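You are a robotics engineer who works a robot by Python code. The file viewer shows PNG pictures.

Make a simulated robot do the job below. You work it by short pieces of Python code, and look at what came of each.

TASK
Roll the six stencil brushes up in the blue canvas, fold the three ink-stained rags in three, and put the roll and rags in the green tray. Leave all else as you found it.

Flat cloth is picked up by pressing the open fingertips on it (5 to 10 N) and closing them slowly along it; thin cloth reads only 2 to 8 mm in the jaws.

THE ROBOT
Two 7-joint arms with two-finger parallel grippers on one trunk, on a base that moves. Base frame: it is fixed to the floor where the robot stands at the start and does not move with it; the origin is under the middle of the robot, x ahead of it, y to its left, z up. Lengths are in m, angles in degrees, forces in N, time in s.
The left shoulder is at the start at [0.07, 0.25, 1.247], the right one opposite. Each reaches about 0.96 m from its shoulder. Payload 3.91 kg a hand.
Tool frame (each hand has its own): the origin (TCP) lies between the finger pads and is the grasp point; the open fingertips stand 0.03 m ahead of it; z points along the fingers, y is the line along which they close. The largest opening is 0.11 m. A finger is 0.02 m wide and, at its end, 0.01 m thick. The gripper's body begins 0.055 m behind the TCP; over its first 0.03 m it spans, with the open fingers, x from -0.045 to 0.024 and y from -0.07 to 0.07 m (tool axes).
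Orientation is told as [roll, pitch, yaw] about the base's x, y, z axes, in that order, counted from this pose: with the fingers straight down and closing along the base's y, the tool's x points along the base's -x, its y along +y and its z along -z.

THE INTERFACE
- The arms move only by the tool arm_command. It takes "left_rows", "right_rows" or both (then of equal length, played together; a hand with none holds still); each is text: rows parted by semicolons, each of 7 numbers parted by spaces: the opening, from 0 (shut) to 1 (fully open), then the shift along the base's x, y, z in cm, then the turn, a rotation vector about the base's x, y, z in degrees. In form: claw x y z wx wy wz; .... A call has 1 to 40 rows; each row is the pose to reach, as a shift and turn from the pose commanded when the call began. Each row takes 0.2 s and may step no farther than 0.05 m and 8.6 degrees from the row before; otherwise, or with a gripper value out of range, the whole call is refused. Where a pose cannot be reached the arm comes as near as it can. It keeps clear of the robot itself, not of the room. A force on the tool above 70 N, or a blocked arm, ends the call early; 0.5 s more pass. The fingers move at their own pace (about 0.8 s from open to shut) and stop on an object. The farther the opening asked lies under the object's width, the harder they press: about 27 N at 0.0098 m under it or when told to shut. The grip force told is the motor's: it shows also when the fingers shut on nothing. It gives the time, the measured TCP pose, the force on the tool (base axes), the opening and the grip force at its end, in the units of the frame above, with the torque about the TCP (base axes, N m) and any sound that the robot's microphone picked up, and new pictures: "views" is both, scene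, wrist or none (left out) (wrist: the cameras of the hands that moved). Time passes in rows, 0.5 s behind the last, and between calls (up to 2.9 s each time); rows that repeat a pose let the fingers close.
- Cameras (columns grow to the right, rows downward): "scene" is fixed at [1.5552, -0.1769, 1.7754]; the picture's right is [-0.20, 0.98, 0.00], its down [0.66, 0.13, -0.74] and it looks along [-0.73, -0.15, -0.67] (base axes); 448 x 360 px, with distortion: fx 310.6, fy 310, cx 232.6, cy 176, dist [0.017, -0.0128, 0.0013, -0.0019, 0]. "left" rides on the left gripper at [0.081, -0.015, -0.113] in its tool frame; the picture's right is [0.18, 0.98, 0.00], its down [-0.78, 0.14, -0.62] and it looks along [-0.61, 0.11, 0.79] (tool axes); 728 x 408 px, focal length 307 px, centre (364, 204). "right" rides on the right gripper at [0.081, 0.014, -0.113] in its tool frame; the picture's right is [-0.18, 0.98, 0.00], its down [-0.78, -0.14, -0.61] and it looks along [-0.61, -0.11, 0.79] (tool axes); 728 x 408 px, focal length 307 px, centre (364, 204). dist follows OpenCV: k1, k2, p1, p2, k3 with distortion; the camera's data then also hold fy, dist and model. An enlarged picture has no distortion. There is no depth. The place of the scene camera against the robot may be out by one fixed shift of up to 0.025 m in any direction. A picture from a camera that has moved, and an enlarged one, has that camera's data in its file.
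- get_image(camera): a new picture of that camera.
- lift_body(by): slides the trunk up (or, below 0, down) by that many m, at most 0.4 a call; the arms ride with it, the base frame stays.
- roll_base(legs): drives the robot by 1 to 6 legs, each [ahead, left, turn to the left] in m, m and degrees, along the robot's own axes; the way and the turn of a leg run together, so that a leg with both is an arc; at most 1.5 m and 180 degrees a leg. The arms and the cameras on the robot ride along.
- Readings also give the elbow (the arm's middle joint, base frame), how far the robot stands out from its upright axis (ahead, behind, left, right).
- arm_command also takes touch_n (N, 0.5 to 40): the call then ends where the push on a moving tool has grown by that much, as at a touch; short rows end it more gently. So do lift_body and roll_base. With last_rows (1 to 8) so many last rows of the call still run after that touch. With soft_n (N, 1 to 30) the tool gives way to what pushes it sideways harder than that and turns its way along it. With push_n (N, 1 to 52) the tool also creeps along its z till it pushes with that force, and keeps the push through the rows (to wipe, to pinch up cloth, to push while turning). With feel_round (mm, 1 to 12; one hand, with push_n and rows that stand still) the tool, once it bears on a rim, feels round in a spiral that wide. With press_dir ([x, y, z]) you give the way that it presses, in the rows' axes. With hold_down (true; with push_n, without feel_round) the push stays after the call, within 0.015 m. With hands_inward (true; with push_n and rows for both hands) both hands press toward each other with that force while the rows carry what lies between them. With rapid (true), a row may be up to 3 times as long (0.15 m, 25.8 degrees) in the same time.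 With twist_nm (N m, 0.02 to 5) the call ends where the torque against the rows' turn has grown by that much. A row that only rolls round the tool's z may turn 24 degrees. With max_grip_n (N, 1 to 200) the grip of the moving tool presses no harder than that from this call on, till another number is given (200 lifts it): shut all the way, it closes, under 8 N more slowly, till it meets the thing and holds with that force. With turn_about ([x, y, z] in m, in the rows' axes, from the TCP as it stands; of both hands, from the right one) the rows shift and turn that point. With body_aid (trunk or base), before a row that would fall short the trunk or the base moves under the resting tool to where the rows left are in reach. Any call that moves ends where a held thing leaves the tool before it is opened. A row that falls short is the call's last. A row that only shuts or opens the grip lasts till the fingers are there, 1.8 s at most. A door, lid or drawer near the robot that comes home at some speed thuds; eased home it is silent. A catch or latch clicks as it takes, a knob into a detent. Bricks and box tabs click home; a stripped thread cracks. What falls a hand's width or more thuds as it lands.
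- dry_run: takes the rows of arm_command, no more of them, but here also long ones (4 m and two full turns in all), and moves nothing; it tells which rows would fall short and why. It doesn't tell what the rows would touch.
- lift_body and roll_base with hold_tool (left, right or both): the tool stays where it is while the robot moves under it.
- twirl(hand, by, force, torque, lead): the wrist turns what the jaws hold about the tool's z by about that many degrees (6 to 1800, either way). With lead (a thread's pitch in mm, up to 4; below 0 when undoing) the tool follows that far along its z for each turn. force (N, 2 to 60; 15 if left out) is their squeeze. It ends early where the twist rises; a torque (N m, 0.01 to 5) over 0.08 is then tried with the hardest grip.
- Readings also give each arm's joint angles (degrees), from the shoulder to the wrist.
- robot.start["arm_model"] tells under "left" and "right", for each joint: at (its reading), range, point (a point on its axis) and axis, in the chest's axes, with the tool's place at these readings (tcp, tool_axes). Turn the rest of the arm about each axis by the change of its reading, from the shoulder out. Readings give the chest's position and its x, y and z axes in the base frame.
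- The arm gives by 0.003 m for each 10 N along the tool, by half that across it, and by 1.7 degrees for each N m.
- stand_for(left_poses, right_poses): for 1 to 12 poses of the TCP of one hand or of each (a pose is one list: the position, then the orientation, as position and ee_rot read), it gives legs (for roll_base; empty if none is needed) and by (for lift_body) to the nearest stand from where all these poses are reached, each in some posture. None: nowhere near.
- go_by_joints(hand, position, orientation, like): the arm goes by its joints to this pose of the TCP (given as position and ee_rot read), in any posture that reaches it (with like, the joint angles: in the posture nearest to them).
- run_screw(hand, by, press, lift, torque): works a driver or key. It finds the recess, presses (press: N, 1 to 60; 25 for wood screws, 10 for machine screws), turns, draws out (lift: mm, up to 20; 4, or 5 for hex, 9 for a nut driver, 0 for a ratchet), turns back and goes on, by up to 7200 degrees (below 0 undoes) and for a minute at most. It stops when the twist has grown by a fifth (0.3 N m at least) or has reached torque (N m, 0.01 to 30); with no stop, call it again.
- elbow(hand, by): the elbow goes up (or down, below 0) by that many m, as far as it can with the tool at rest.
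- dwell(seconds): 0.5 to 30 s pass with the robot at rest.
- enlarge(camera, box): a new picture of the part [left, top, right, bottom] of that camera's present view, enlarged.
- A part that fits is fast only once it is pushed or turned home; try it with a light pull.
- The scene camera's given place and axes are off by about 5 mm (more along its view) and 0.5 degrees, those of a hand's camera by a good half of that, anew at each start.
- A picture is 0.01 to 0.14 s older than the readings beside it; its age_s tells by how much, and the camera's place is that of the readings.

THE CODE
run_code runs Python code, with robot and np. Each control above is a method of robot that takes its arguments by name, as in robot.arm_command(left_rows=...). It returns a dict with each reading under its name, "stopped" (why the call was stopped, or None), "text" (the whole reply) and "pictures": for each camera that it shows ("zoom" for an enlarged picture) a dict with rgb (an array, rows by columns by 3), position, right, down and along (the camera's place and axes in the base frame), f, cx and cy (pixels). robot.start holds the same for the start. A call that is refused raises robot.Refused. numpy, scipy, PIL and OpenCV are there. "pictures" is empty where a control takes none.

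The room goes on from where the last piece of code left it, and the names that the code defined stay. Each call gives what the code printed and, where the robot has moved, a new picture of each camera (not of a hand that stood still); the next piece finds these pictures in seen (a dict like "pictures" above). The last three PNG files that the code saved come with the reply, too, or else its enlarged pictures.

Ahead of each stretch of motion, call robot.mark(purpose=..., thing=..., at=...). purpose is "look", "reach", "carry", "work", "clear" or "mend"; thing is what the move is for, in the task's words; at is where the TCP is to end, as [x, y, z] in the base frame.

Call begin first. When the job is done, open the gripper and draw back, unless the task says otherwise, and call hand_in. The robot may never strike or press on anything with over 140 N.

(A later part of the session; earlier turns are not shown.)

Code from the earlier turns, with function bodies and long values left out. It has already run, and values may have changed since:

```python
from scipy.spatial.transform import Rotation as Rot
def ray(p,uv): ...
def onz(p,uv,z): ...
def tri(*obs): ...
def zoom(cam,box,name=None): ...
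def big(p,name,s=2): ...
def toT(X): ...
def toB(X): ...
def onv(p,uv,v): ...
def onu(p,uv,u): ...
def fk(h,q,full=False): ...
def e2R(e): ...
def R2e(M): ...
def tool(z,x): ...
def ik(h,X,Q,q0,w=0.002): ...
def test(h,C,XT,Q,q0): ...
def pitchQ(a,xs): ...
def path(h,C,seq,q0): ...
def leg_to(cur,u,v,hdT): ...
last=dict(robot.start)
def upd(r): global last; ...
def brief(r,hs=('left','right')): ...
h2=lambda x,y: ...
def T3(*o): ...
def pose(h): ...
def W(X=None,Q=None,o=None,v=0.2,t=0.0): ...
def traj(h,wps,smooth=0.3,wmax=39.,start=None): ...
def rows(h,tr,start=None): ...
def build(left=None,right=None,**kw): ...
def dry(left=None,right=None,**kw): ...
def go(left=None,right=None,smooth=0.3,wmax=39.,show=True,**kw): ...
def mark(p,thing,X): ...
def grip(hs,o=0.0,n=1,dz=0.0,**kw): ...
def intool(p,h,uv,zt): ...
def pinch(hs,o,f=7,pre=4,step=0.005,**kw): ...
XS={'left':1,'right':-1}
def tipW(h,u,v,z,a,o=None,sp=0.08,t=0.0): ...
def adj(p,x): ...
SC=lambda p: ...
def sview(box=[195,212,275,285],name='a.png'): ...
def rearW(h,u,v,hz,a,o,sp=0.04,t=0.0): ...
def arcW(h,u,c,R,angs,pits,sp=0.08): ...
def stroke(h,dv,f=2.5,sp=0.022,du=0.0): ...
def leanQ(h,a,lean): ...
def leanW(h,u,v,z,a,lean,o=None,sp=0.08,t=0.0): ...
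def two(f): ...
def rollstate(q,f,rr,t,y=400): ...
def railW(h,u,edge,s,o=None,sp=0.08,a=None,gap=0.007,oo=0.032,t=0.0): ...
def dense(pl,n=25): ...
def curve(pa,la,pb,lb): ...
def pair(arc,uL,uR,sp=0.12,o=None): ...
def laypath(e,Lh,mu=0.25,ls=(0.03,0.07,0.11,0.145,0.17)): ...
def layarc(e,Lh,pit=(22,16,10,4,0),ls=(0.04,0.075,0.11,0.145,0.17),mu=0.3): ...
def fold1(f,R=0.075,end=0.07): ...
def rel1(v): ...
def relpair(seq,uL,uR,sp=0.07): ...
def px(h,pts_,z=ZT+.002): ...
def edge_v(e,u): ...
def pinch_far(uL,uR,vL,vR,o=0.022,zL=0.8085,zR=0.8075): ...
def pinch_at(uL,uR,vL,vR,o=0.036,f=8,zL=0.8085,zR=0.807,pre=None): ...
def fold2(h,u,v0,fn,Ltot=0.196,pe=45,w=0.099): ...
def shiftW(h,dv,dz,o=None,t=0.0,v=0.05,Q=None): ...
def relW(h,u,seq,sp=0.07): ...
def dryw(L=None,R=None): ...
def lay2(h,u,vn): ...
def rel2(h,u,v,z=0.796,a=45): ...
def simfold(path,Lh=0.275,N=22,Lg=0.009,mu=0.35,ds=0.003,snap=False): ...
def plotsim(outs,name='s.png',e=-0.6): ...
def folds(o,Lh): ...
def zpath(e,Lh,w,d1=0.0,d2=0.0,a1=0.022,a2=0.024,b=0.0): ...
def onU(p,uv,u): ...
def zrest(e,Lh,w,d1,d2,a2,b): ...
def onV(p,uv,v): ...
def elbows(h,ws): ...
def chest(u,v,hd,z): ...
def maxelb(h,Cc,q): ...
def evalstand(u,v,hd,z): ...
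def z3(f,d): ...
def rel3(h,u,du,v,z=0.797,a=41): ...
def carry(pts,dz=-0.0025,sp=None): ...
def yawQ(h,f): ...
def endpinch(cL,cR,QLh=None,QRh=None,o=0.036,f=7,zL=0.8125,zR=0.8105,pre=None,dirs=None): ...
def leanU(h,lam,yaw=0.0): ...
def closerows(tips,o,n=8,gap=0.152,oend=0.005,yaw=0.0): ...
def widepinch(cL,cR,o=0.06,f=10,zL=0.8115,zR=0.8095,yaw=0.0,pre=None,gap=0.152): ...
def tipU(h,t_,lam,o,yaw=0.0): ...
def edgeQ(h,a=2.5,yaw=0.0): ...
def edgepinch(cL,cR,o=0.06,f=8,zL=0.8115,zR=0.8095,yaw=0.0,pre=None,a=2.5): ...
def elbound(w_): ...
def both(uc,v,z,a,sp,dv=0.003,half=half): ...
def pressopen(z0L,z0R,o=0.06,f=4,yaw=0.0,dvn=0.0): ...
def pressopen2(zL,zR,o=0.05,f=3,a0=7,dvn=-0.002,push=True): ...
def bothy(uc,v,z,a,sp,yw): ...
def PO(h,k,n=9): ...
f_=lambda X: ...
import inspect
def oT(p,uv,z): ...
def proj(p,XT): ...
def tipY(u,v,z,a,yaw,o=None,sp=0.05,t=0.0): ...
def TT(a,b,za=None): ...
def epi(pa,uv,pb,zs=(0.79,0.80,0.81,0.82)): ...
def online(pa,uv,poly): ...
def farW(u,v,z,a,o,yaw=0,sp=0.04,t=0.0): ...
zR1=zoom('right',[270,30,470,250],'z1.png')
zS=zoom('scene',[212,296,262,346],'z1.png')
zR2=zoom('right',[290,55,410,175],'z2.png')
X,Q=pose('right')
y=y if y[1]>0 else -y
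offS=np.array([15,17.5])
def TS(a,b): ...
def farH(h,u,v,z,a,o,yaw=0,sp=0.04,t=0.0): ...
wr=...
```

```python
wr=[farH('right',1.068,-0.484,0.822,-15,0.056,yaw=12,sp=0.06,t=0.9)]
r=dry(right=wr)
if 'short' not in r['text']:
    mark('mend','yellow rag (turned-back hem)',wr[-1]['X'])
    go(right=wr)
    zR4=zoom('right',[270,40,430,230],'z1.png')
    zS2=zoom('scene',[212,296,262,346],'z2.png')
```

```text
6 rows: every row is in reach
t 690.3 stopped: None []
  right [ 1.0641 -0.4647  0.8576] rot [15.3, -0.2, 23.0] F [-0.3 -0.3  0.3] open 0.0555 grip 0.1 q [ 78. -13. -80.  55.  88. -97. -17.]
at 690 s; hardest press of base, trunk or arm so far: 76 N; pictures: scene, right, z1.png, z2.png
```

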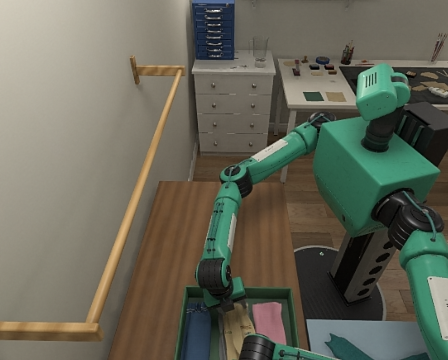

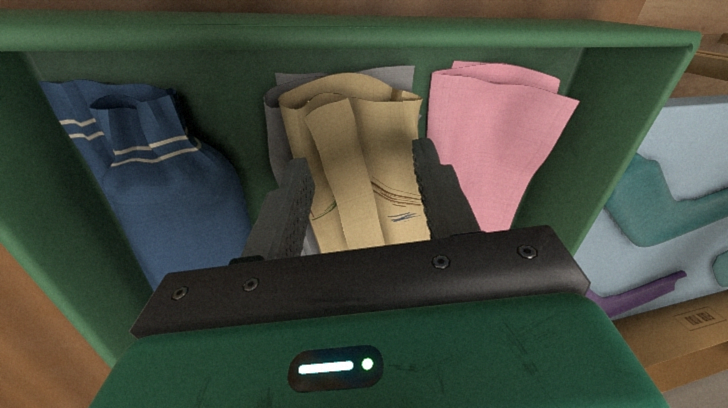

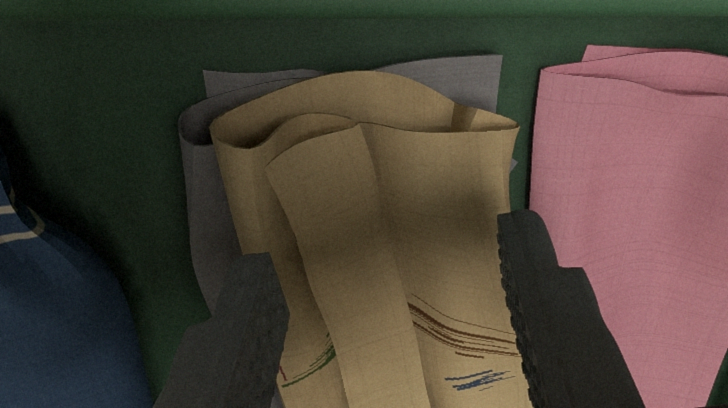

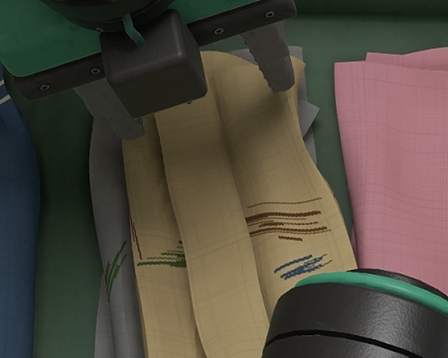

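```python
zR5=zoom('right',[285,80,385,230],'z1.png')
def curve3(pa,uvs,pb,poly):
    poly=np.array(poly,float)
    for uv in uvs:
        best=None
        for z in np.arange(0.783,0.83,0.0005):
            P=oT(pa,uv,z);q=proj(pb,P)
            d=min(np.linalg.norm(q-(a+(b-a)*np.clip((q-a)@(b-a)/((b-a)@(b-a)),0,1))) for a,b in zip(poly[:-1],poly[1:]))
            if best is None or d<best[0]:best=(round(float(d),1),P.tolist())
        print(uv,best)
print('corner',T3((zR4,(266,168)),(zR2,(284,172))))
print('crease',T3((zR4,(360,123)),(zR2,(404,95))))
print('farfold',T3((zR4,(211,128)),(zR2,(217,138))))
print('green0',T3((zR4,(283,386)),(zR1,(329,294))))
print('blue',T3((zR4,(446,379)),(zS,np.array((275,262))+offS)))
hemR2=[(284,172),(300,197),(320,220),(343,250),(360,275),(380,312),(400,350),(425,395)]
curve3(zR4,[(280,200),(294,230),(303,265),(316,300),(328,330)],zR2,hemR2)
curve3(zR4,[(328,330),(337,365),(348,405)],zR1,[(345,235),(366,277),(385,330),(402,380),(412,398)])
```

```text
corner (array([ 1.0449, -0.4843,  0.8099]), [0.0, 0.0])
crease (array([ 1.0369, -0.4594,  0.8035]), [0.0002, 0.0002])
farfold (array([ 1.0366, -0.496 ,  0.8062]), [0.0008, 0.0008])
green0 (array([ 1.1204, -0.4839,  0.7988]), [0.0003, 0.0003])
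blue (array([ 1.1216, -0.4297,  0.806 ]), [0.001, 0.001])
(280, 200) (0.1, [1.0543, -0.4813, 0.8075])
(294, 230) (0.1, [1.0647, -0.4778, 0.8035])
(303, 265) (0.0, [1.0792, -0.475, 0.7965])
(316, 300) (0.2, [1.0912, -0.4717, 0.797])
(328, 330) (0.2, [1.1019, -0.4686, 0.798])
(328, 330) (0.0, [1.1006, -0.4689, 0.8])
(337, 365) (0.1, [1.1159, -0.466, 0.798])
(348, 405) (0.1, [1.13, -0.4634, 0.802])
at 690 s; hardest press of base, trunk or arm so far: 76 N; pictures: z1.png
```

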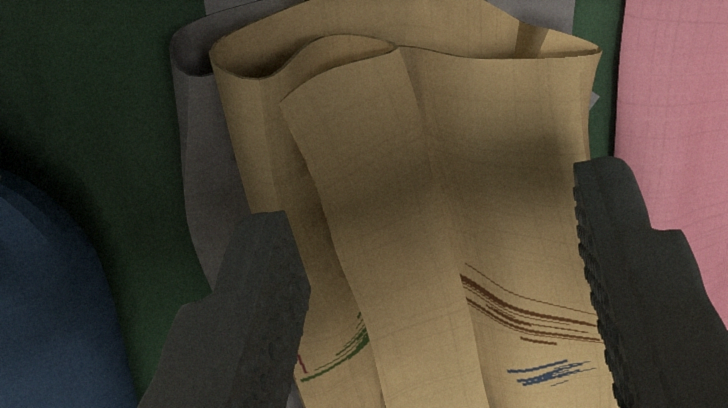

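```python
def QQ(h,a,yaw,lean):
    s=XS[h];l=np.radians(lean);z=np.array([-s*np.sin(l),0,-np.cos(l)]);x=np.array([s*np.cos(l),0,-np.sin(l)])
    R_=Rot.from_euler('z',yaw,degrees=True)*Rot.from_euler('x',-a,degrees=True)
    return tool(R_.apply(z),R_.apply(x))
def tipQ(h,u,v,z,a,yaw,lean,o=None,sp=0.05,t=0.0):
    Q=QQ(h,a,yaw,lean);return W(np.array([u,v,z])-0.03*toT(Q[:,2]),Q,o,v=sp,t=t)
print(np.allclose(QQ('right',10,12,0),edgeQ('right',10,12),atol=1e-6),np.allclose(QQ('right',10,0,20),leanQ('right',10,20),atol=1e-6))
for u_,ln,yw_ in [(1.17,12,12),(1.19,15,15),(1.20,20,15)]:
    print(u_,ln,yw_)
    dry(right=[tipQ('right',u_-0.02,-0.45,0.85,0,yw_,ln,0.05,sp=0.1,t=0.8),tipQ('right',u_,-0.445,0.812,0,yw_,ln,0.05)])
```

```text
True True
1.17 12 12
11 rows: every row is in reach
1.19 15 15
11 rows: right hand would fall short: row 10, 11 (row 10: joint 2 at its end (1 is at the shoulder); short by 0.004 m and 0.0 degrees; no clear posture reaches the last pose from here; it does with the base 0.1 m ahead and 0.0 to the left; it does with the tool turned by [-13.0, -6.0, -4.0] degrees about the base axes; with body_aid the robot looks for a place from which the rows are in reach)
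1.2 20 15
12 rows: every row is in reach
at 690 s; hardest press of base, trunk or arm so far: 76 N; pictures: scene
```

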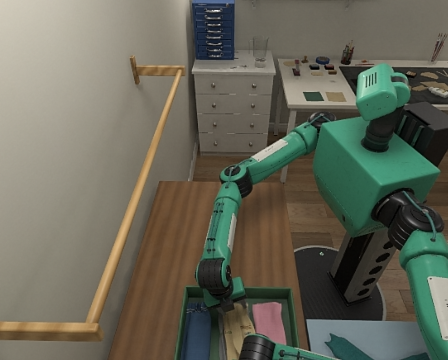

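```python
wl=tipY(1.276,-0.420,0.851,8,0,sp=0.04,t=1.0)
wr=[tipQ('right',1.085,-0.456,0.845,-8,12,4,0.05,sp=0.08,t=0.4),tipQ('right',1.155,-0.448,0.848,0,12,15,0.05,sp=0.08,t=0.9)]
print(elbound(wl))
mark('mend','yellow rag (turned-back hem)',wr[-1]['X'])
r=go(left=[wl],right=wr)
zR6=zoom('right',[280,30,460,250],'z1.png')
zA=zoom('left',[300,70,500,260],'z2.png')
zS3=zoom('scene',[212,296,272,360],'z3.png')
```

```text
(array([ 1.36 , -0.029,  1.088]), np.float64(1.891), array([ 1.258, -0.129,  1.332]))
t 692.4 stopped: None []
  left [ 1.2764 -0.4161  0.8806] rot [7.8, -0.1, -168.9] F [ 0.5 -0.1 -0.4] open 0.0019 grip 15.9 q [ 90.  67. -95. 102.  86. -77. -73.]
  right [ 1.1481 -0.4495  0.8771] rot [-0.1, -15.0, 22.7] F [ 0.1 -0.1  0.5] open 0.0505 grip 0.0 q [ 79. -17. -80.  57.  77. -80. -12.]
at 692 s; hardest press of base, trunk or arm so far: 76 N; pictures: scene, right, left, z1.png, z2.png, z3.png
```

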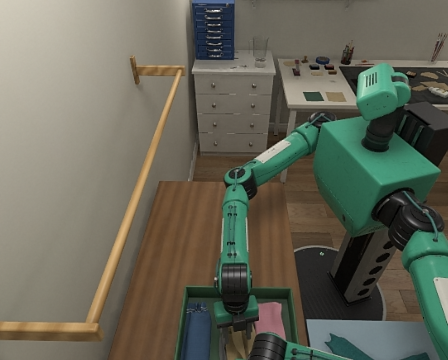

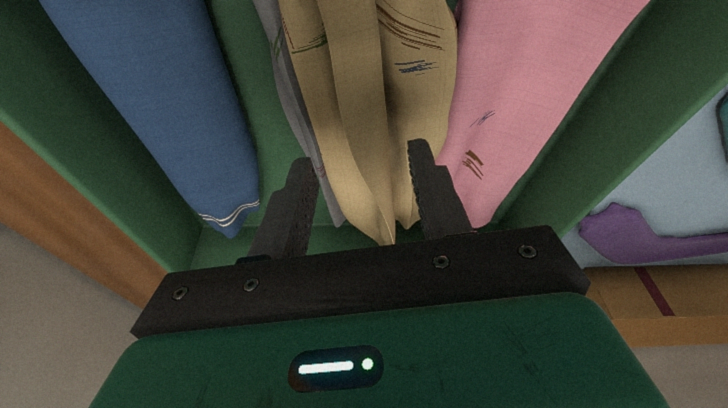

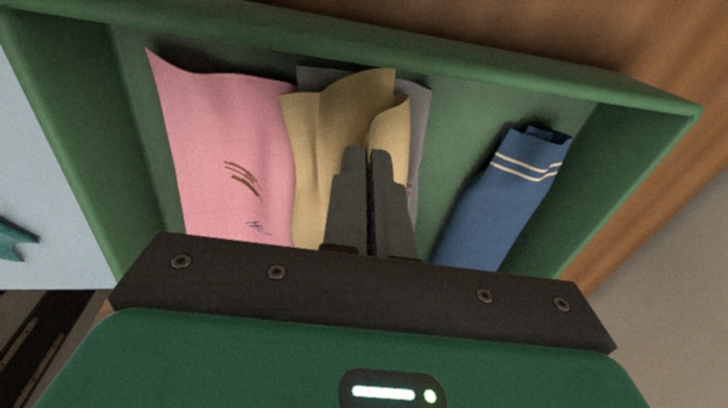

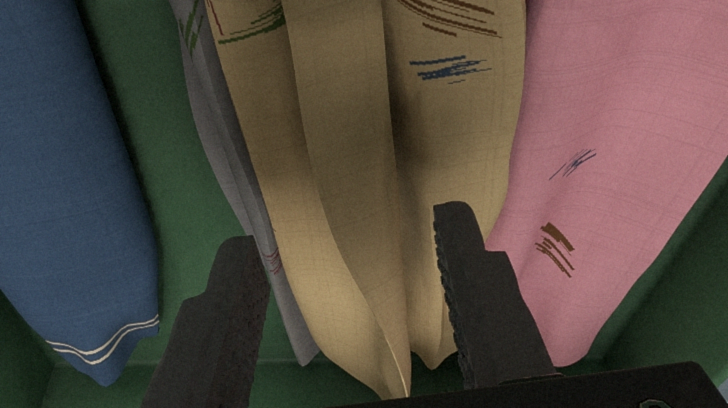

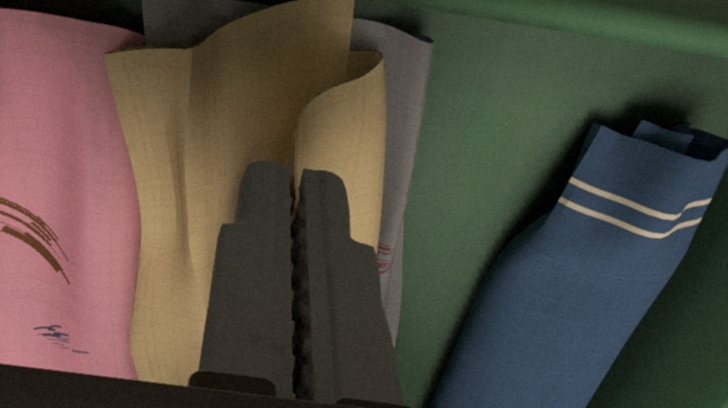

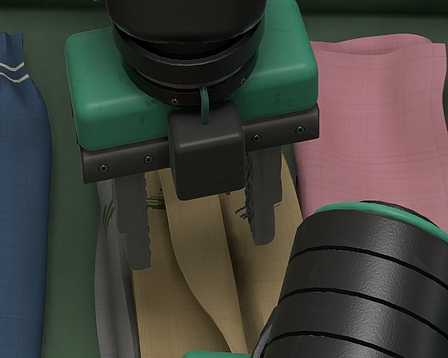

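```python
zS4=zoom('scene',[228,325,263,360],'z1.png')
zR7=zoom('right',[315,70,415,250],'z2.png')
X,Q=pose('right');y=toT(Q[:,1]);y=y if y[1]>0 else -y;xx=toT(Q[:,0])
for s in (-1,1):
    P=X+0.03*toT(Q[:,2])+s*y*0.0253-0.008*xx;print(s,P.round(4),proj(zS3,P).round(0),proj(zS4,P).round(0))
print(zS['f'],zS3['f'],zS4['f'])
```

```text
-1 [ 1.1685 -0.4711  0.8502] [166. 282.] [ 81. 218.]
1 [ 1.1581 -0.4216  0.8502] [266. 260.] [264. 179.]
2243.5 1753.4 3210.4
at 692 s; hardest press of base, trunk or arm so far: 76 N; pictures: z1.png, z2.png
```

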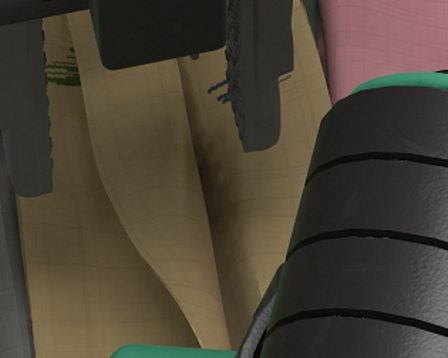

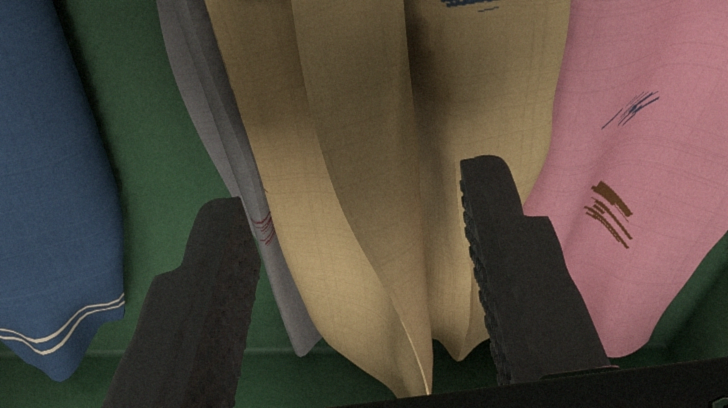

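```python
offS4=np.array([81-53,218-194.])
def curve4(pa,uvs,pb,poly):
    poly=np.array(poly,float)
    for uv in uvs:
        res=[]
        for z in np.arange(0.785,0.87,0.0005):
            P=oT(pa,uv,z);q=proj(pb,P)
            d=min(np.linalg.norm(q-(a+(b-a)*np.clip((q-a)@(b-a)/((b-a)@(b-a)),0,1))) for a,b in zip(poly[:-1],poly[1:]))
            res.append((round(float(d),1),P.tolist()))
        print(uv,min(res))
hemS=np.array([(80,75),(88,120),(97,165),(115,210),(135,248),(160,280),(185,315),(205,348)])+offS4
curve4(zR7,[(303,70),(318,135),(335,200),(355,245),(378,280),(395,312),(412,350)],zS4,hemS)
crS=np.array([(178,55),(190,130),(205,210),(218,280),(229,348)])+offS4
print('crease')
curve4(zR7,[(409,70),(415,140),(421,220),(427,290)],zS4,crS)
for uv in [(355,245),(378,280),(395,312),(412,350),(427,395)]:
    print(uv,[oT(zR7,uv,z).tolist() for z in (0.81,0.825,0.84)])
```

```text
(303, 70) (0.1, [1.1418, -0.4606, 0.8165])
(318, 135) (0.4, [1.1556, -0.4573, 0.824])
(335, 200) (0.1, [1.1686, -0.4531, 0.834])
(355, 245) (0.4, [1.1795, -0.4479, 0.84])
(378, 280) (0.4, [1.1889, -0.4414, 0.8445])
(395, 312) (0.6, [1.1971, -0.4365, 0.8495])
(412, 350) (0.5, [1.2067, -0.4314, 0.856])
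crease
(409, 70) (3.8, [1.1277, -0.4376, 0.837])
(415, 140) (0.7, [1.1337, -0.4372, 0.8525])
(421, 220) (0.1, [1.153, -0.4344, 0.8565])
(427, 290) (0.0, [1.1733, -0.4312, 0.8605])
(355, 245) [[1.2127, -0.4458, 0.81], [1.1961, -0.4468, 0.825], [1.1795, -0.4479, 0.84]]
(378, 280) [[1.2313, -0.4372, 0.81], [1.2129, -0.439, 0.825], [1.1944, -0.4409, 0.84]]
(395, 312) [[1.2505, -0.4297, 0.81], [1.2302, -0.4323, 0.825], [1.2099, -0.4349, 0.84]]
(412, 350) [[1.2767, -0.4209, 0.81], [1.2539, -0.4243, 0.825], [1.231, -0.4278, 0.84]]
(427, 395) [[1.3138, -0.4107, 0.81], [1.2873, -0.4151, 0.825], [1.2609, -0.4195, 0.84]]
at 692 s; hardest press of base, trunk or arm so far: 76 N; pictures: none, as the robot has not moved
```

```python
wr=[tipQ('right',1.180,-0.441,0.842,0,15,18,0.044,sp=0.06,t=0.5),tipQ('right',1.190,-0.440,0.813,0,15,18,0.044,sp=0.045)]
r=dry(right=wr)
if 'short' not in r['text']:
    mark('mend','yellow rag (turned-back hem)',wr[-1]['X'])
    go(right=wr)
    zR8=zoom('right',[290,60,450,250],'z1.png')
    zS5=zoom('scene',[222,315,272,360],'z2.png')
```

```text
8 rows: every row is in reach
t 694.2 stopped: None []
  right [ 1.1805 -0.4431  0.8414] rot [0.0, -18.1, 25.6] F [-0.4 -0.2  0.4] open 0.0445 grip 0.0 q [ 75. -22. -80.  48.  76. -75. -19.]
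at 694 s; hardest press of base, trunk or arm so far: 76 N; pictures: scene, right, z1.png, z2.png
```

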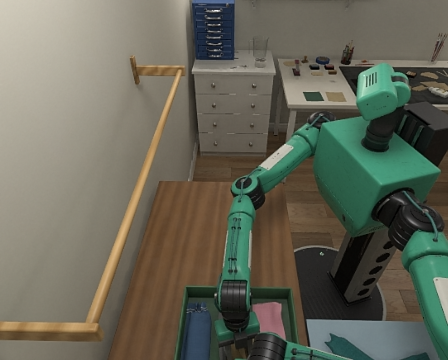

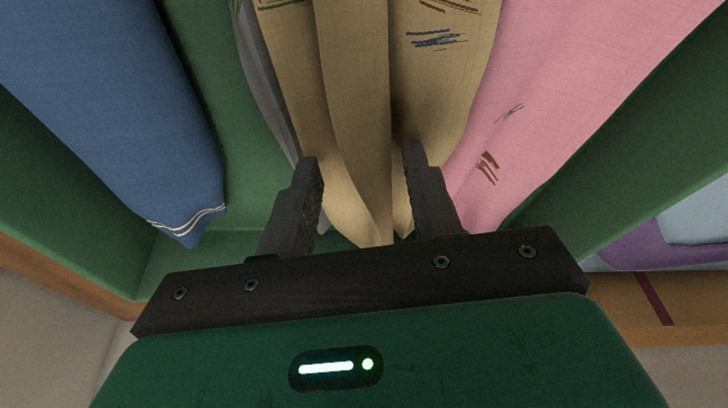

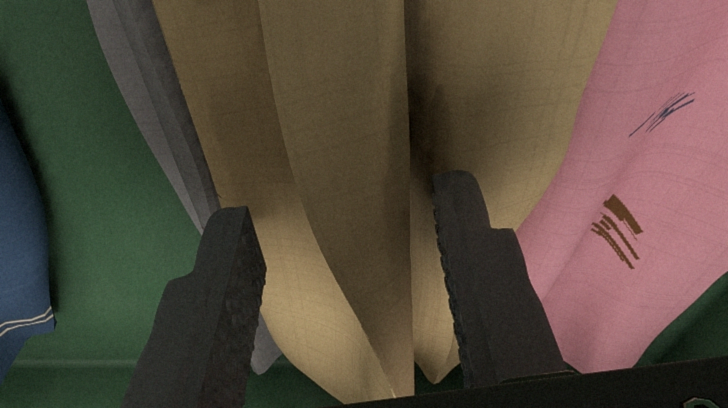

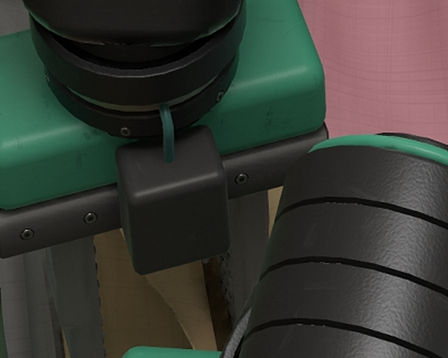

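```python
hem8=[(258,0),(268,75),(280,140),(295,205),(310,245),(335,285),(365,330),(385,370),(395,400)]
curve4(zR7,[(293,10),(303,70),(318,135),(335,200),(355,245),(378,280),(395,312),(412,350)],zR8,hem8)
print(T3((zR7,(266,192)),(zR8,(219,196))))
print(T3((zR7,(378,280)),(zR8,(365,330))),T3((zR7,(335,200)),(zR8,(305,235))))
print(T3((zR7,(378,280)),(zS4,np.array((160,280))+offS4)),T3((zR7,(335,200)),(zS4,np.array((115,210))+offS4)))
for uv in [(280,140),(295,205),(310,245),(335,285)]:
    print(uv,[oT(zR8,uv,z).tolist() for z in (0.805,0.815,0.825)])
for uv in [(408,140),(411,205),(412,285)]:
    print('crease',uv,[oT(zR8,uv,z).tolist() for z in (0.805,0.815,0.825)])
```

```text
(293, 10) (34.4, [1.1444, -0.4637, 0.785])
(303, 70) (0.6, [1.1632, -0.4615, 0.785])
(318, 135) (0.0, [1.127, -0.457, 0.859])
(335, 200) (0.0, [1.1598, -0.4533, 0.843])
(355, 245) (0.0, [1.1994, -0.4466, 0.822])
(378, 280) (0.1, [1.2122, -0.4391, 0.8255])
(395, 312) (0.0, [1.2749, -0.4266, 0.792])
(412, 350) (2.4, [1.3102, -0.4158, 0.788])
(array([ 1.205 , -0.4749,  0.7929]), [0.0004, 0.0004])
(array([ 1.1689, -0.4427,  0.8604]), [0.0008, 0.0008]) (array([ 1.1436, -0.4536,  0.8596]), [0.0001, 0.0001])
(array([ 1.1876, -0.442 ,  0.8456]), [0.0005, 0.0005]) (array([ 1.1671, -0.4537,  0.8356]), [0.0006, 0.0006])
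(280, 140) [[1.1737, -0.4576, 0.805], [1.1649, -0.4575, 0.815], [1.1561, -0.4574, 0.825]]
(295, 205) [[1.1953, -0.4537, 0.805], [1.1846, -0.454, 0.815], [1.174, -0.4542, 0.825]]
(310, 245) [[1.2112, -0.4493, 0.805], [1.1993, -0.4499, 0.815], [1.1873, -0.4505, 0.825]]
(335, 285) [[1.2299, -0.441, 0.805], [1.2164, -0.4424, 0.815], [1.2028, -0.4437, 0.825]]
crease (408, 140) [[1.1726, -0.4278, 0.805], [1.1638, -0.4302, 0.815], [1.1551, -0.4326, 0.825]]
crease (411, 205) [[1.1944, -0.4235, 0.805], [1.1838, -0.4263, 0.815], [1.1733, -0.4291, 0.825]]
crease (412, 285) [[1.2296, -0.4174, 0.805], [1.2161, -0.4207, 0.815], [1.2025, -0.424, 0.825]]
at 694 s; hardest press of base, trunk or arm so far: 76 N; pictures: none, as the robot has not moved
```

```python
wr=[tipQ('right',1.186,-0.426,0.814,0,15,17,0.042,sp=0.03,t=0.5),tipQ('right',1.182,-0.415,0.818,0,15,16,0.040,sp=0.03)]
r=dry(right=wr)
if 'short' not in r['text']:
    go(right=wr)
    zR9=zoom('right',[270,30,450,250],'z1.png')
    zS5=zoom('scene',[212,296,282,360],'z2.png')
```

```text
7 rows: every row is in reach
t 695.9 stopped: None []
  right [ 1.1739 -0.4161  0.8467] rot [0.2, -16.1, 25.9] F [ 0.1 -0.5  0.2] open 0.0414 grip 0.1 q [ 76. -21. -82.  54.  76. -77. -14.]
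at 696 s; hardest press of base, trunk or arm so far: 76 N; pictures: scene, right, z1.png, z2.png
```

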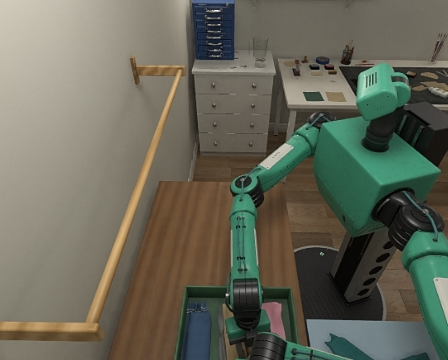

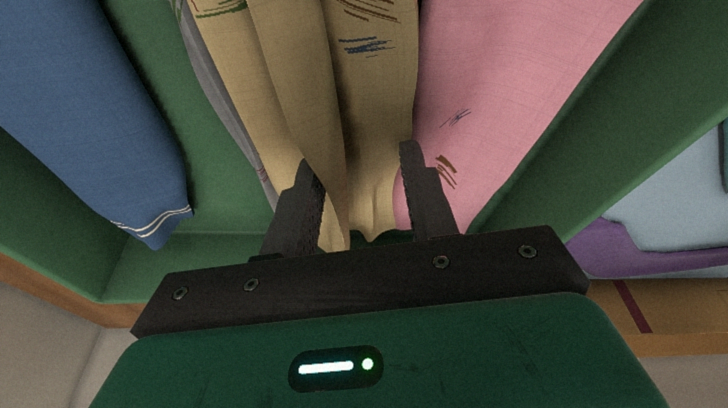

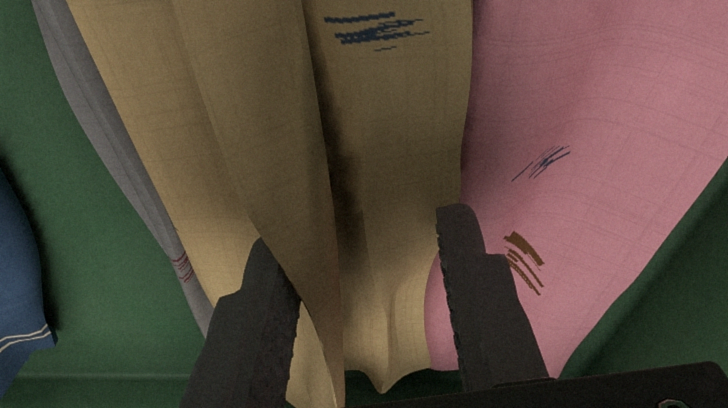

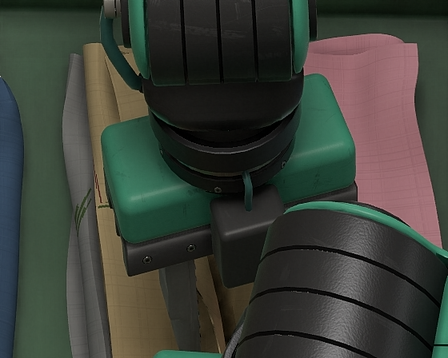

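```python
def farQ(h,u,v,z,a,o,yaw=0,lean=0,sp=0.04,t=0.0):
    Q=QQ(h,a,yaw,lean);y=toT(Q[:,1]);y=y if y[1]>0 else -y
    return W(np.array([u,v,z])-0.03*toT(Q[:,2])+y*o/2,Q,o,v=sp,t=t)
wr=[farQ('right',1.165,-0.433,0.816,-2,0.040,16,11,sp=0.035),farQ('right',1.14,-0.433,0.8125,-5,0.040,17,4,sp=0.035),farQ('right',1.118,-0.435,0.810,-8,0.040,18,0,sp=0.035)]
r=dry(right=wr)
if 'short' not in r['text']:
    mark('mend','yellow rag (turned-back hem)',wr[-1]['X'])
    go(right=wr)
    zR9=zoom('right',[250,20,450,250],'z1.png')
    zS5=zoom('scene',[212,296,282,360],'z2.png')
```

```text
11 rows: every row is in reach
t 698.6 stopped: None []
  right [ 1.1131 -0.4212  0.8431] rot [7.7, 0.0, 28.8] F [ 0.1 -0.4  0.3] open 0.0414 grip 0.0 q [ 78. -21. -83.  52.  81. -94. -18.]
at 699 s; hardest press of base, trunk or arm so far: 76 N; pictures: scene, right, z1.png, z2.png
```

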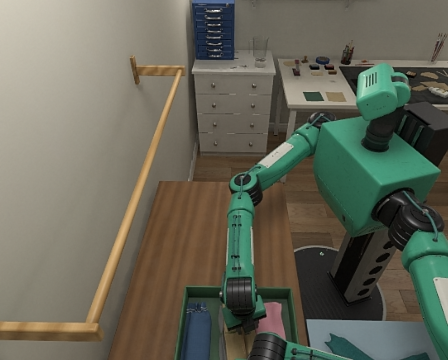

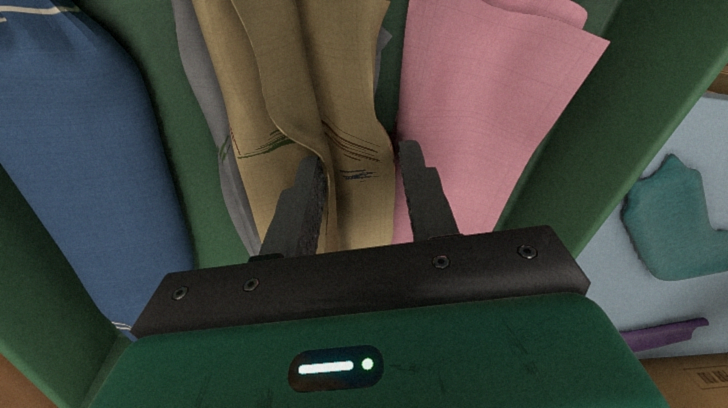

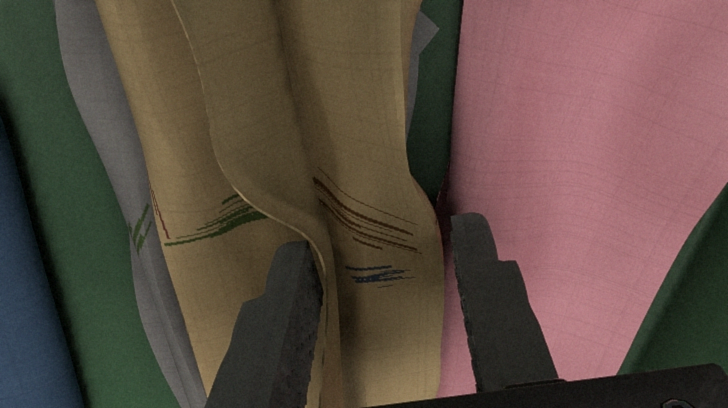

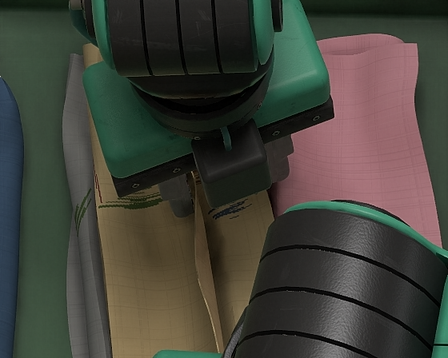

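```python
zR10=zoom('right',[265,110,365,210],'z1.png')
zS6=zoom('scene',[232,322,256,346],'z2.png')
print('green0',oT(zR9,(165,244),0.7988),'blue',oT(zR9,(347,267),0.806))
X,Q=pose('right');y=toT(Q[:,1]);y=y if y[1]>0 else -y;xx=toT(Q[:,0]);zz=toT(Q[:,2])
for dx in (0.009,-0.009):
  for up in (0,0.01,0.02):
    P=X+(0.03-up)*zz-y*0.0207+dx*xx;print(dx,up,P.round(4),proj(zR10,P).round(0),(proj(zS6,P)-offS4*zS6['f']/zS4['f']).round(0))
```

```text
green0 [ 1.1229 -0.4834  0.7988] blue [ 1.1237 -0.4275  0.806 ]
0.009 0 [ 1.1096 -0.4397  0.8106] [384. 164.] [160.  87.]
0.009 0.01 [ 1.11   -0.441   0.8205] [375. 204.] [154.  69.]
0.009 0.02 [ 1.1105 -0.4422  0.8304] [364. 248.] [149.  50.]
-0.009 0 [ 1.1267 -0.4341  0.8106] [419. 281.] [189. 178.]
-0.009 0.01 [ 1.1272 -0.4354  0.8205] [412. 324.] [184. 160.]
-0.009 0.02 [ 1.1276 -0.4367  0.8304] [404. 371.] [179. 141.]
at 699 s; hardest press of base, trunk or arm so far: 76 N; pictures: z1.png, z2.png
```

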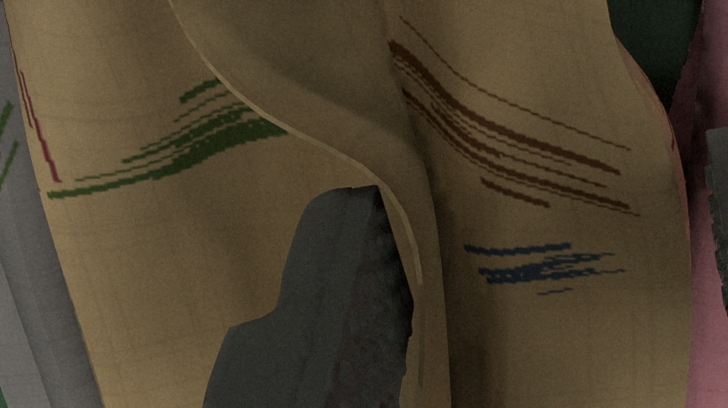

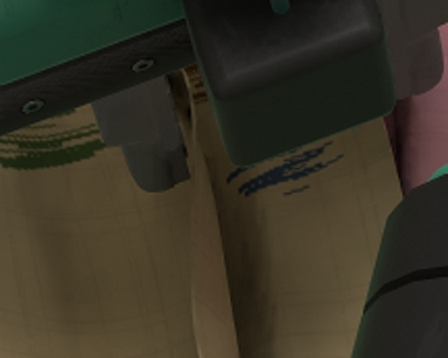

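```python
wr=[farQ('right',1.121,-0.434,0.810,-6,0.024,15,0,sp=0.035,t=0.5),farQ('right',1.122,-0.434,0.811,-4,0.010,13,0,sp=0.035,t=0.45),farQ('right',1.122,-0.434,0.8115,-3,0.0,12,0,sp=0.035,t=0.55)]
wr.append(dict(wr[-1],t=0.4))
mark('mend','yellow rag (turned-back hem)',wr[-1]['X'])
r=go(right=wr,max_grip_n=20)
if last['right_opening']>0.001:
    wr=[tipQ('right',1.122,-0.435,0.834,12,12,0,sp=0.04,t=0.8)]
    wl=[tipY(1.276,-0.412,0.843,16,5,sp=0.04,t=0.8)]
    print(elbound(wl[0]))
    r=go(left=wl,right=wr)
zR9=zoom('right',[230,0,450,250],'z1.png')
zS5=zoom('scene',[212,290,282,360],'z2.png')
```

```text
t 700.9 stopped: None []
  right [ 1.1232 -0.4348  0.8413] rot [3.1, 0.5, 23.0] F [-0.2 -0.2  0.2] open 0.0019 grip 16.3 q [ 79. -22. -86.  50.  79. -91. -13.]
(array([1.363, 0.006, 1.078]), np.float64(1.897), array([ 1.262, -0.112,  1.337]))
t 702.4 stopped: None []
  left [ 1.2755 -0.4038  0.8718] rot [16.1, -0.1, -164.4] F [ 0.4 -0.1  0.5] open 0.0019 grip 16.6 q [ 87.  72. -94. 108.  80. -69. -66.]
  right [ 1.1196 -0.4296  0.8631] rot [-11.8, -0.3, 22.6] F [ 0.1 -0.2  0.4] open 0.0019 grip 16.8 q [ 82. -19. -90.  63.  70. -88.  -2.]
at 703 s; hardest press of base, trunk or arm so far: 76 N; pictures: scene, right, left, z1.png, z2.png
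```

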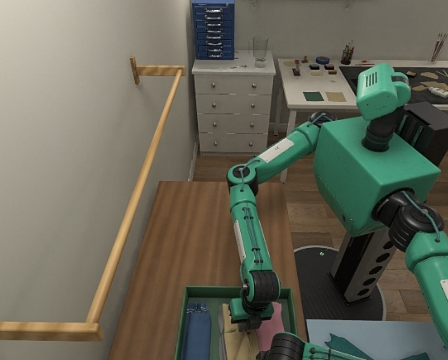

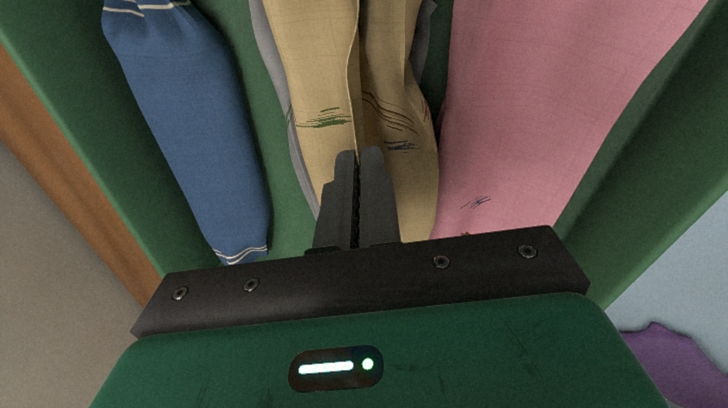

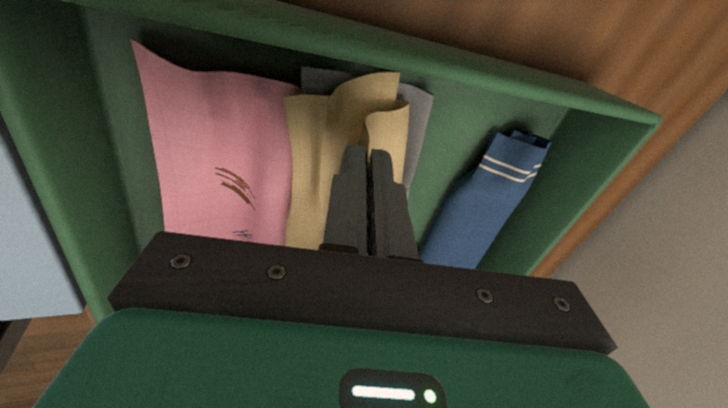

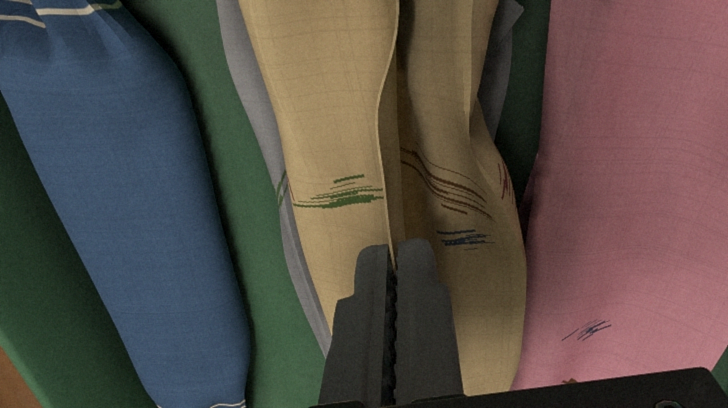

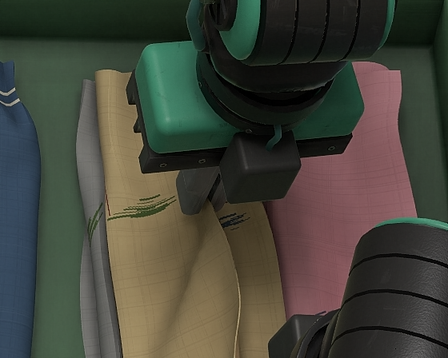

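```python
wl=[tipY(1.278,-0.401,0.827,24,7,sp=0.04,t=0.5),tipY(1.279,-0.395,0.812,27,8,sp=0.04,t=0.5)]
wr=[tipQ('right',1.121,-0.427,0.824,26,11,0,sp=0.04,t=0.5),tipQ('right',1.120,-0.422,0.813,35,10,0,sp=0.04,t=0.5)]
print([elbound(w_) for w_ in wl])
r=dry(left=wl,right=wr)
if 'short' not in r['text'] and max(elbound(w_)[1] for w_ in wl)<1.913:
    mark('mend','yellow rag (top flap)',wl[-1]['X'])
    r=go(left=wl,right=wr)
    zR9=zoom('right',[230,0,450,250],'z1.png')
    zA=zoom('left',[280,70,480,260],'z2.png')
    zS5=zoom('scene',[212,290,282,360],'z3.png')
```

```text
[(array([1.362, 0.043, 1.073]), np.float64(1.898), array([ 1.27 , -0.102,  1.333])), (array([1.361, 0.056, 1.071]), np.float64(1.895), array([ 1.276, -0.103,  1.324]))]
7 rows: every row is in reach
t 704.9 stopped: None []
  left [ 1.2767 -0.3816  0.8392] rot [27.0, 0.0, -161.0] F [-0.7 -0.4  0.4] open 0.0019 grip 16.6 q [ 82.  79. -96. 115.  67. -54. -56.]
  right [ 1.1174 -0.4039  0.8377] rot [-35.0, 0.2, 20.7] F [ 0.4 -0.3  0.8] open 0.0019 grip 15.7 q [  85.  -22. -102.   73.   54.  -88.   18.]
at 705 s; hardest press of base, trunk or arm so far: 76 N; pictures: scene, right, left, z1.png, z2.png, z3.png
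```

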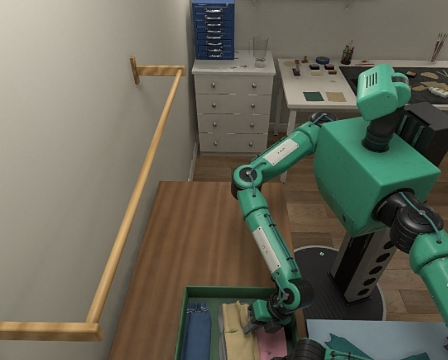

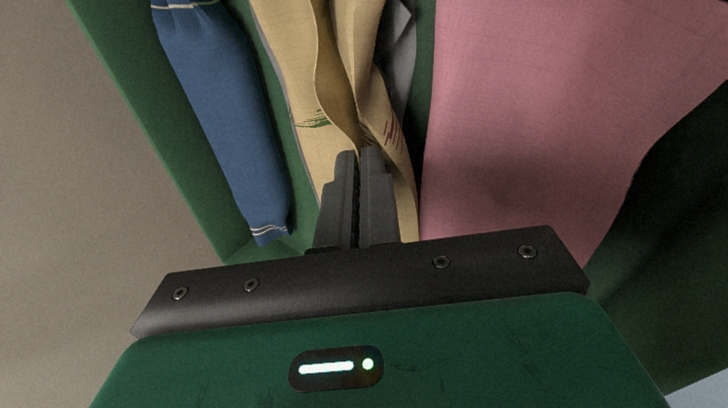

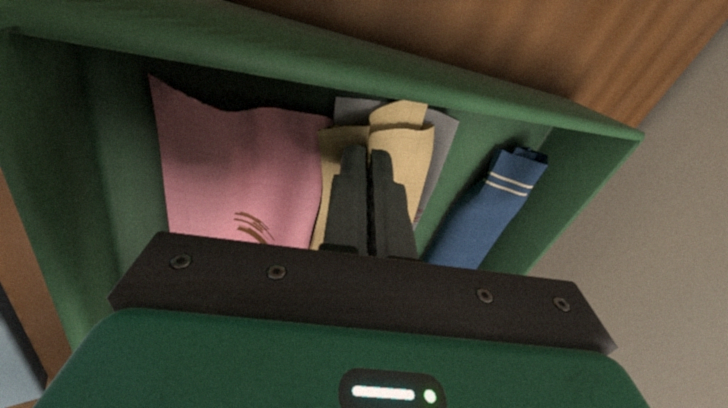

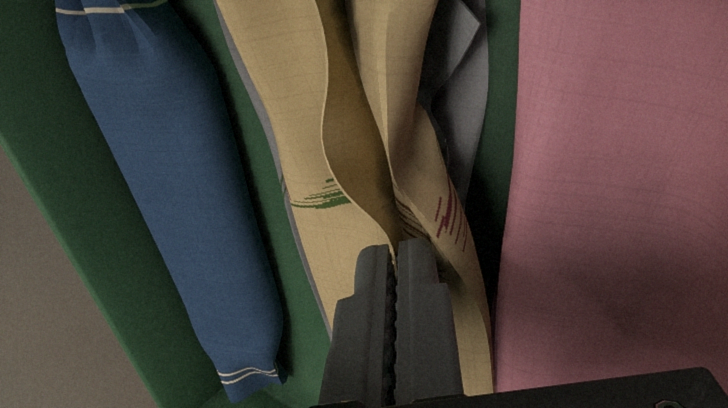

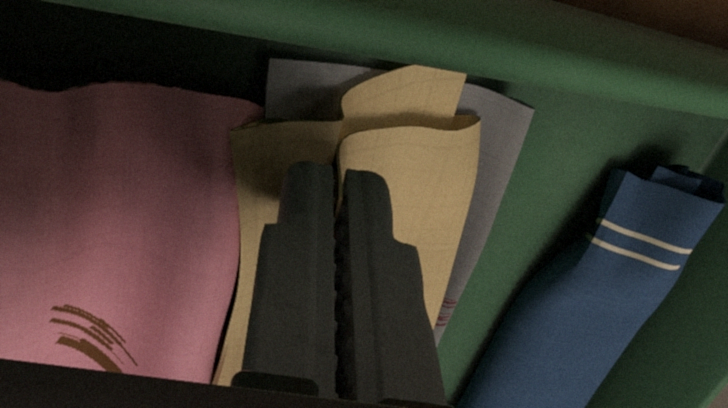

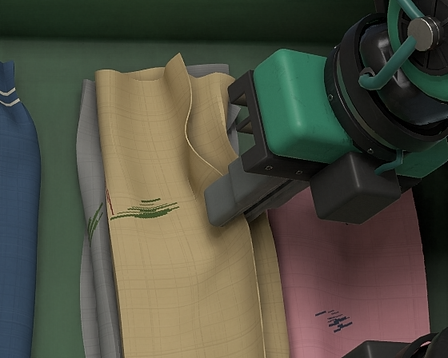

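```python
o5=offS4*zS5['f']/zS4['f']
hemS=np.array([(180,53),(189,78),(191,100),(186,125),(189,146),(203,163),(218,177)])+o5
curve4(zR9,[(318,0),(327,50),(324,110),(324,150),(340,190),(368,217),(388,240)],zS5,hemS)
print('green end',T3((zR9,(352,203)),(zS5,np.array((176,210))+o5)))
print('green0',T3((zR9,(292,205)),(zS5,np.array((111,217))+o5)))
for uv in [(345,0),(360,70),(383,130),(392,180)]: print('valley',uv,[oT(zR9,uv,z).tolist() for z in (0.80,0.81,0.82)])
for uv in [(437,0),(420,70),(417,100),(440,150),(470,240),(487,320)]: print('near',uv,[oT(zR9,uv,z).tolist() for z in (0.80,0.81,0.82)])
sview([205,295,275,345])
```

```text
(318, 0) (0.0, [1.0492, -0.4373, 0.819])
(327, 50) (0.1, [1.0597, -0.4369, 0.8185])
(324, 110) (0.3, [1.0744, -0.4399, 0.8195])
(324, 150) (0.2, [1.0839, -0.4386, 0.823])
(340, 190) (0.5, [1.0939, -0.4332, 0.8245])
(368, 217) (0.0, [1.1013, -0.4255, 0.8225])
(388, 240) (6.5, [1.1068, -0.4187, 0.8225])
green end (array([ 1.114 , -0.4472,  0.8024]), [0.002, 0.002])
green0 (array([ 1.1215, -0.482 ,  0.803 ]), [0.002, 0.002])
valley (345, 0) [[1.0528, -0.4452, 0.8], [1.0506, -0.4367, 0.81], [1.0484, -0.4282, 0.82]]
valley (360, 70) [[1.0697, -0.4422, 0.8], [1.0661, -0.4339, 0.81], [1.0625, -0.4257, 0.82]]
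valley (383, 130) [[1.0856, -0.4352, 0.8], [1.0807, -0.4275, 0.81], [1.0758, -0.4198, 0.82]]
valley (392, 180) [[1.1013, -0.4329, 0.8], [1.0951, -0.4254, 0.81], [1.0889, -0.4179, 0.82]]
near (437, 0) [[1.0509, -0.4164, 0.8], [1.0488, -0.4102, 0.81], [1.0467, -0.4041, 0.82]]
near (420, 70) [[1.067, -0.4215, 0.8], [1.0636, -0.4149, 0.81], [1.0602, -0.4084, 0.82]]
near (417, 100) [[1.0749, -0.4226, 0.8], [1.0708, -0.416, 0.81], [1.0668, -0.4093, 0.82]]
near (440, 150) [[1.0875, -0.4149, 0.8], [1.0824, -0.4089, 0.81], [1.0773, -0.4029, 0.82]]
near (470, 240) [[1.1142, -0.4034, 0.8], [1.1069, -0.3983, 0.81], [1.0996, -0.3932, 0.82]]
near (487, 320) [[1.1441, -0.3947, 0.8], [1.1344, -0.3904, 0.81], [1.1247, -0.386, 0.82]]
at 705 s; hardest press of base, trunk or arm so far: 76 N; pictures: a.png
```

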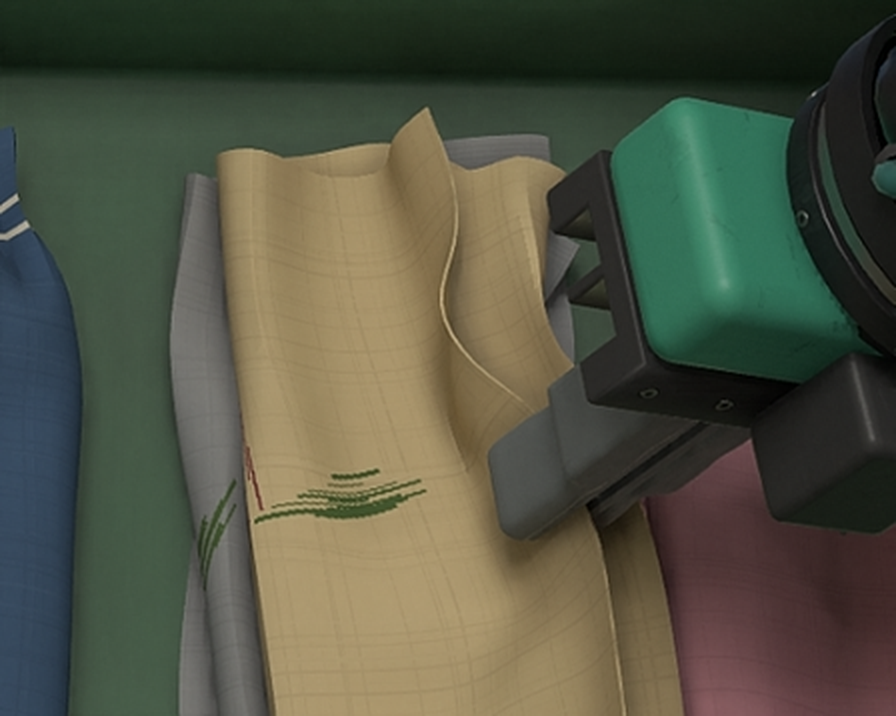

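```python
wr=[farQ('right',1.120,-0.4235,0.816,31,0.011,10,0,sp=0.04,t=0.5),farQ('right',1.116,-0.414,0.818,20,0.014,8,0,sp=0.04,t=0.45),farQ('right',1.108,-0.403,0.822,10,0.018,6,0,sp=0.04,t=0.4),farQ('right',1.095,-0.402,0.842,4,0.03,5,0,sp=0.06,t=0.4),farQ('right',1.066,-0.445,0.85,0,0.044,5,0,sp=0.08,t=0.6)]
r=dry(right=wr)
if 'short' not in r['text']:
    mark('mend','yellow rag (top flap)',wr[-1]['X'])
    r=go(right=wr)
    zR9=zoom('right',[250,20,450,250],'z1.png')
    zS5=zoom('scene',[212,290,282,360],'z3.png')
```

```text
14 rows: every row is in reach
t 708.1 stopped: None []
  right [ 1.0638 -0.423   0.8804] rot [-0.3, -0.2, 15.9] F [-0.2 -0.1  0.5] open 0.0426 grip 0.1 q [ 81. -11. -84.  72.  78. -94.   5.]
at 708 s; hardest press of base, trunk or arm so far: 76 N; pictures: scene, right, z1.png, z3.png
```

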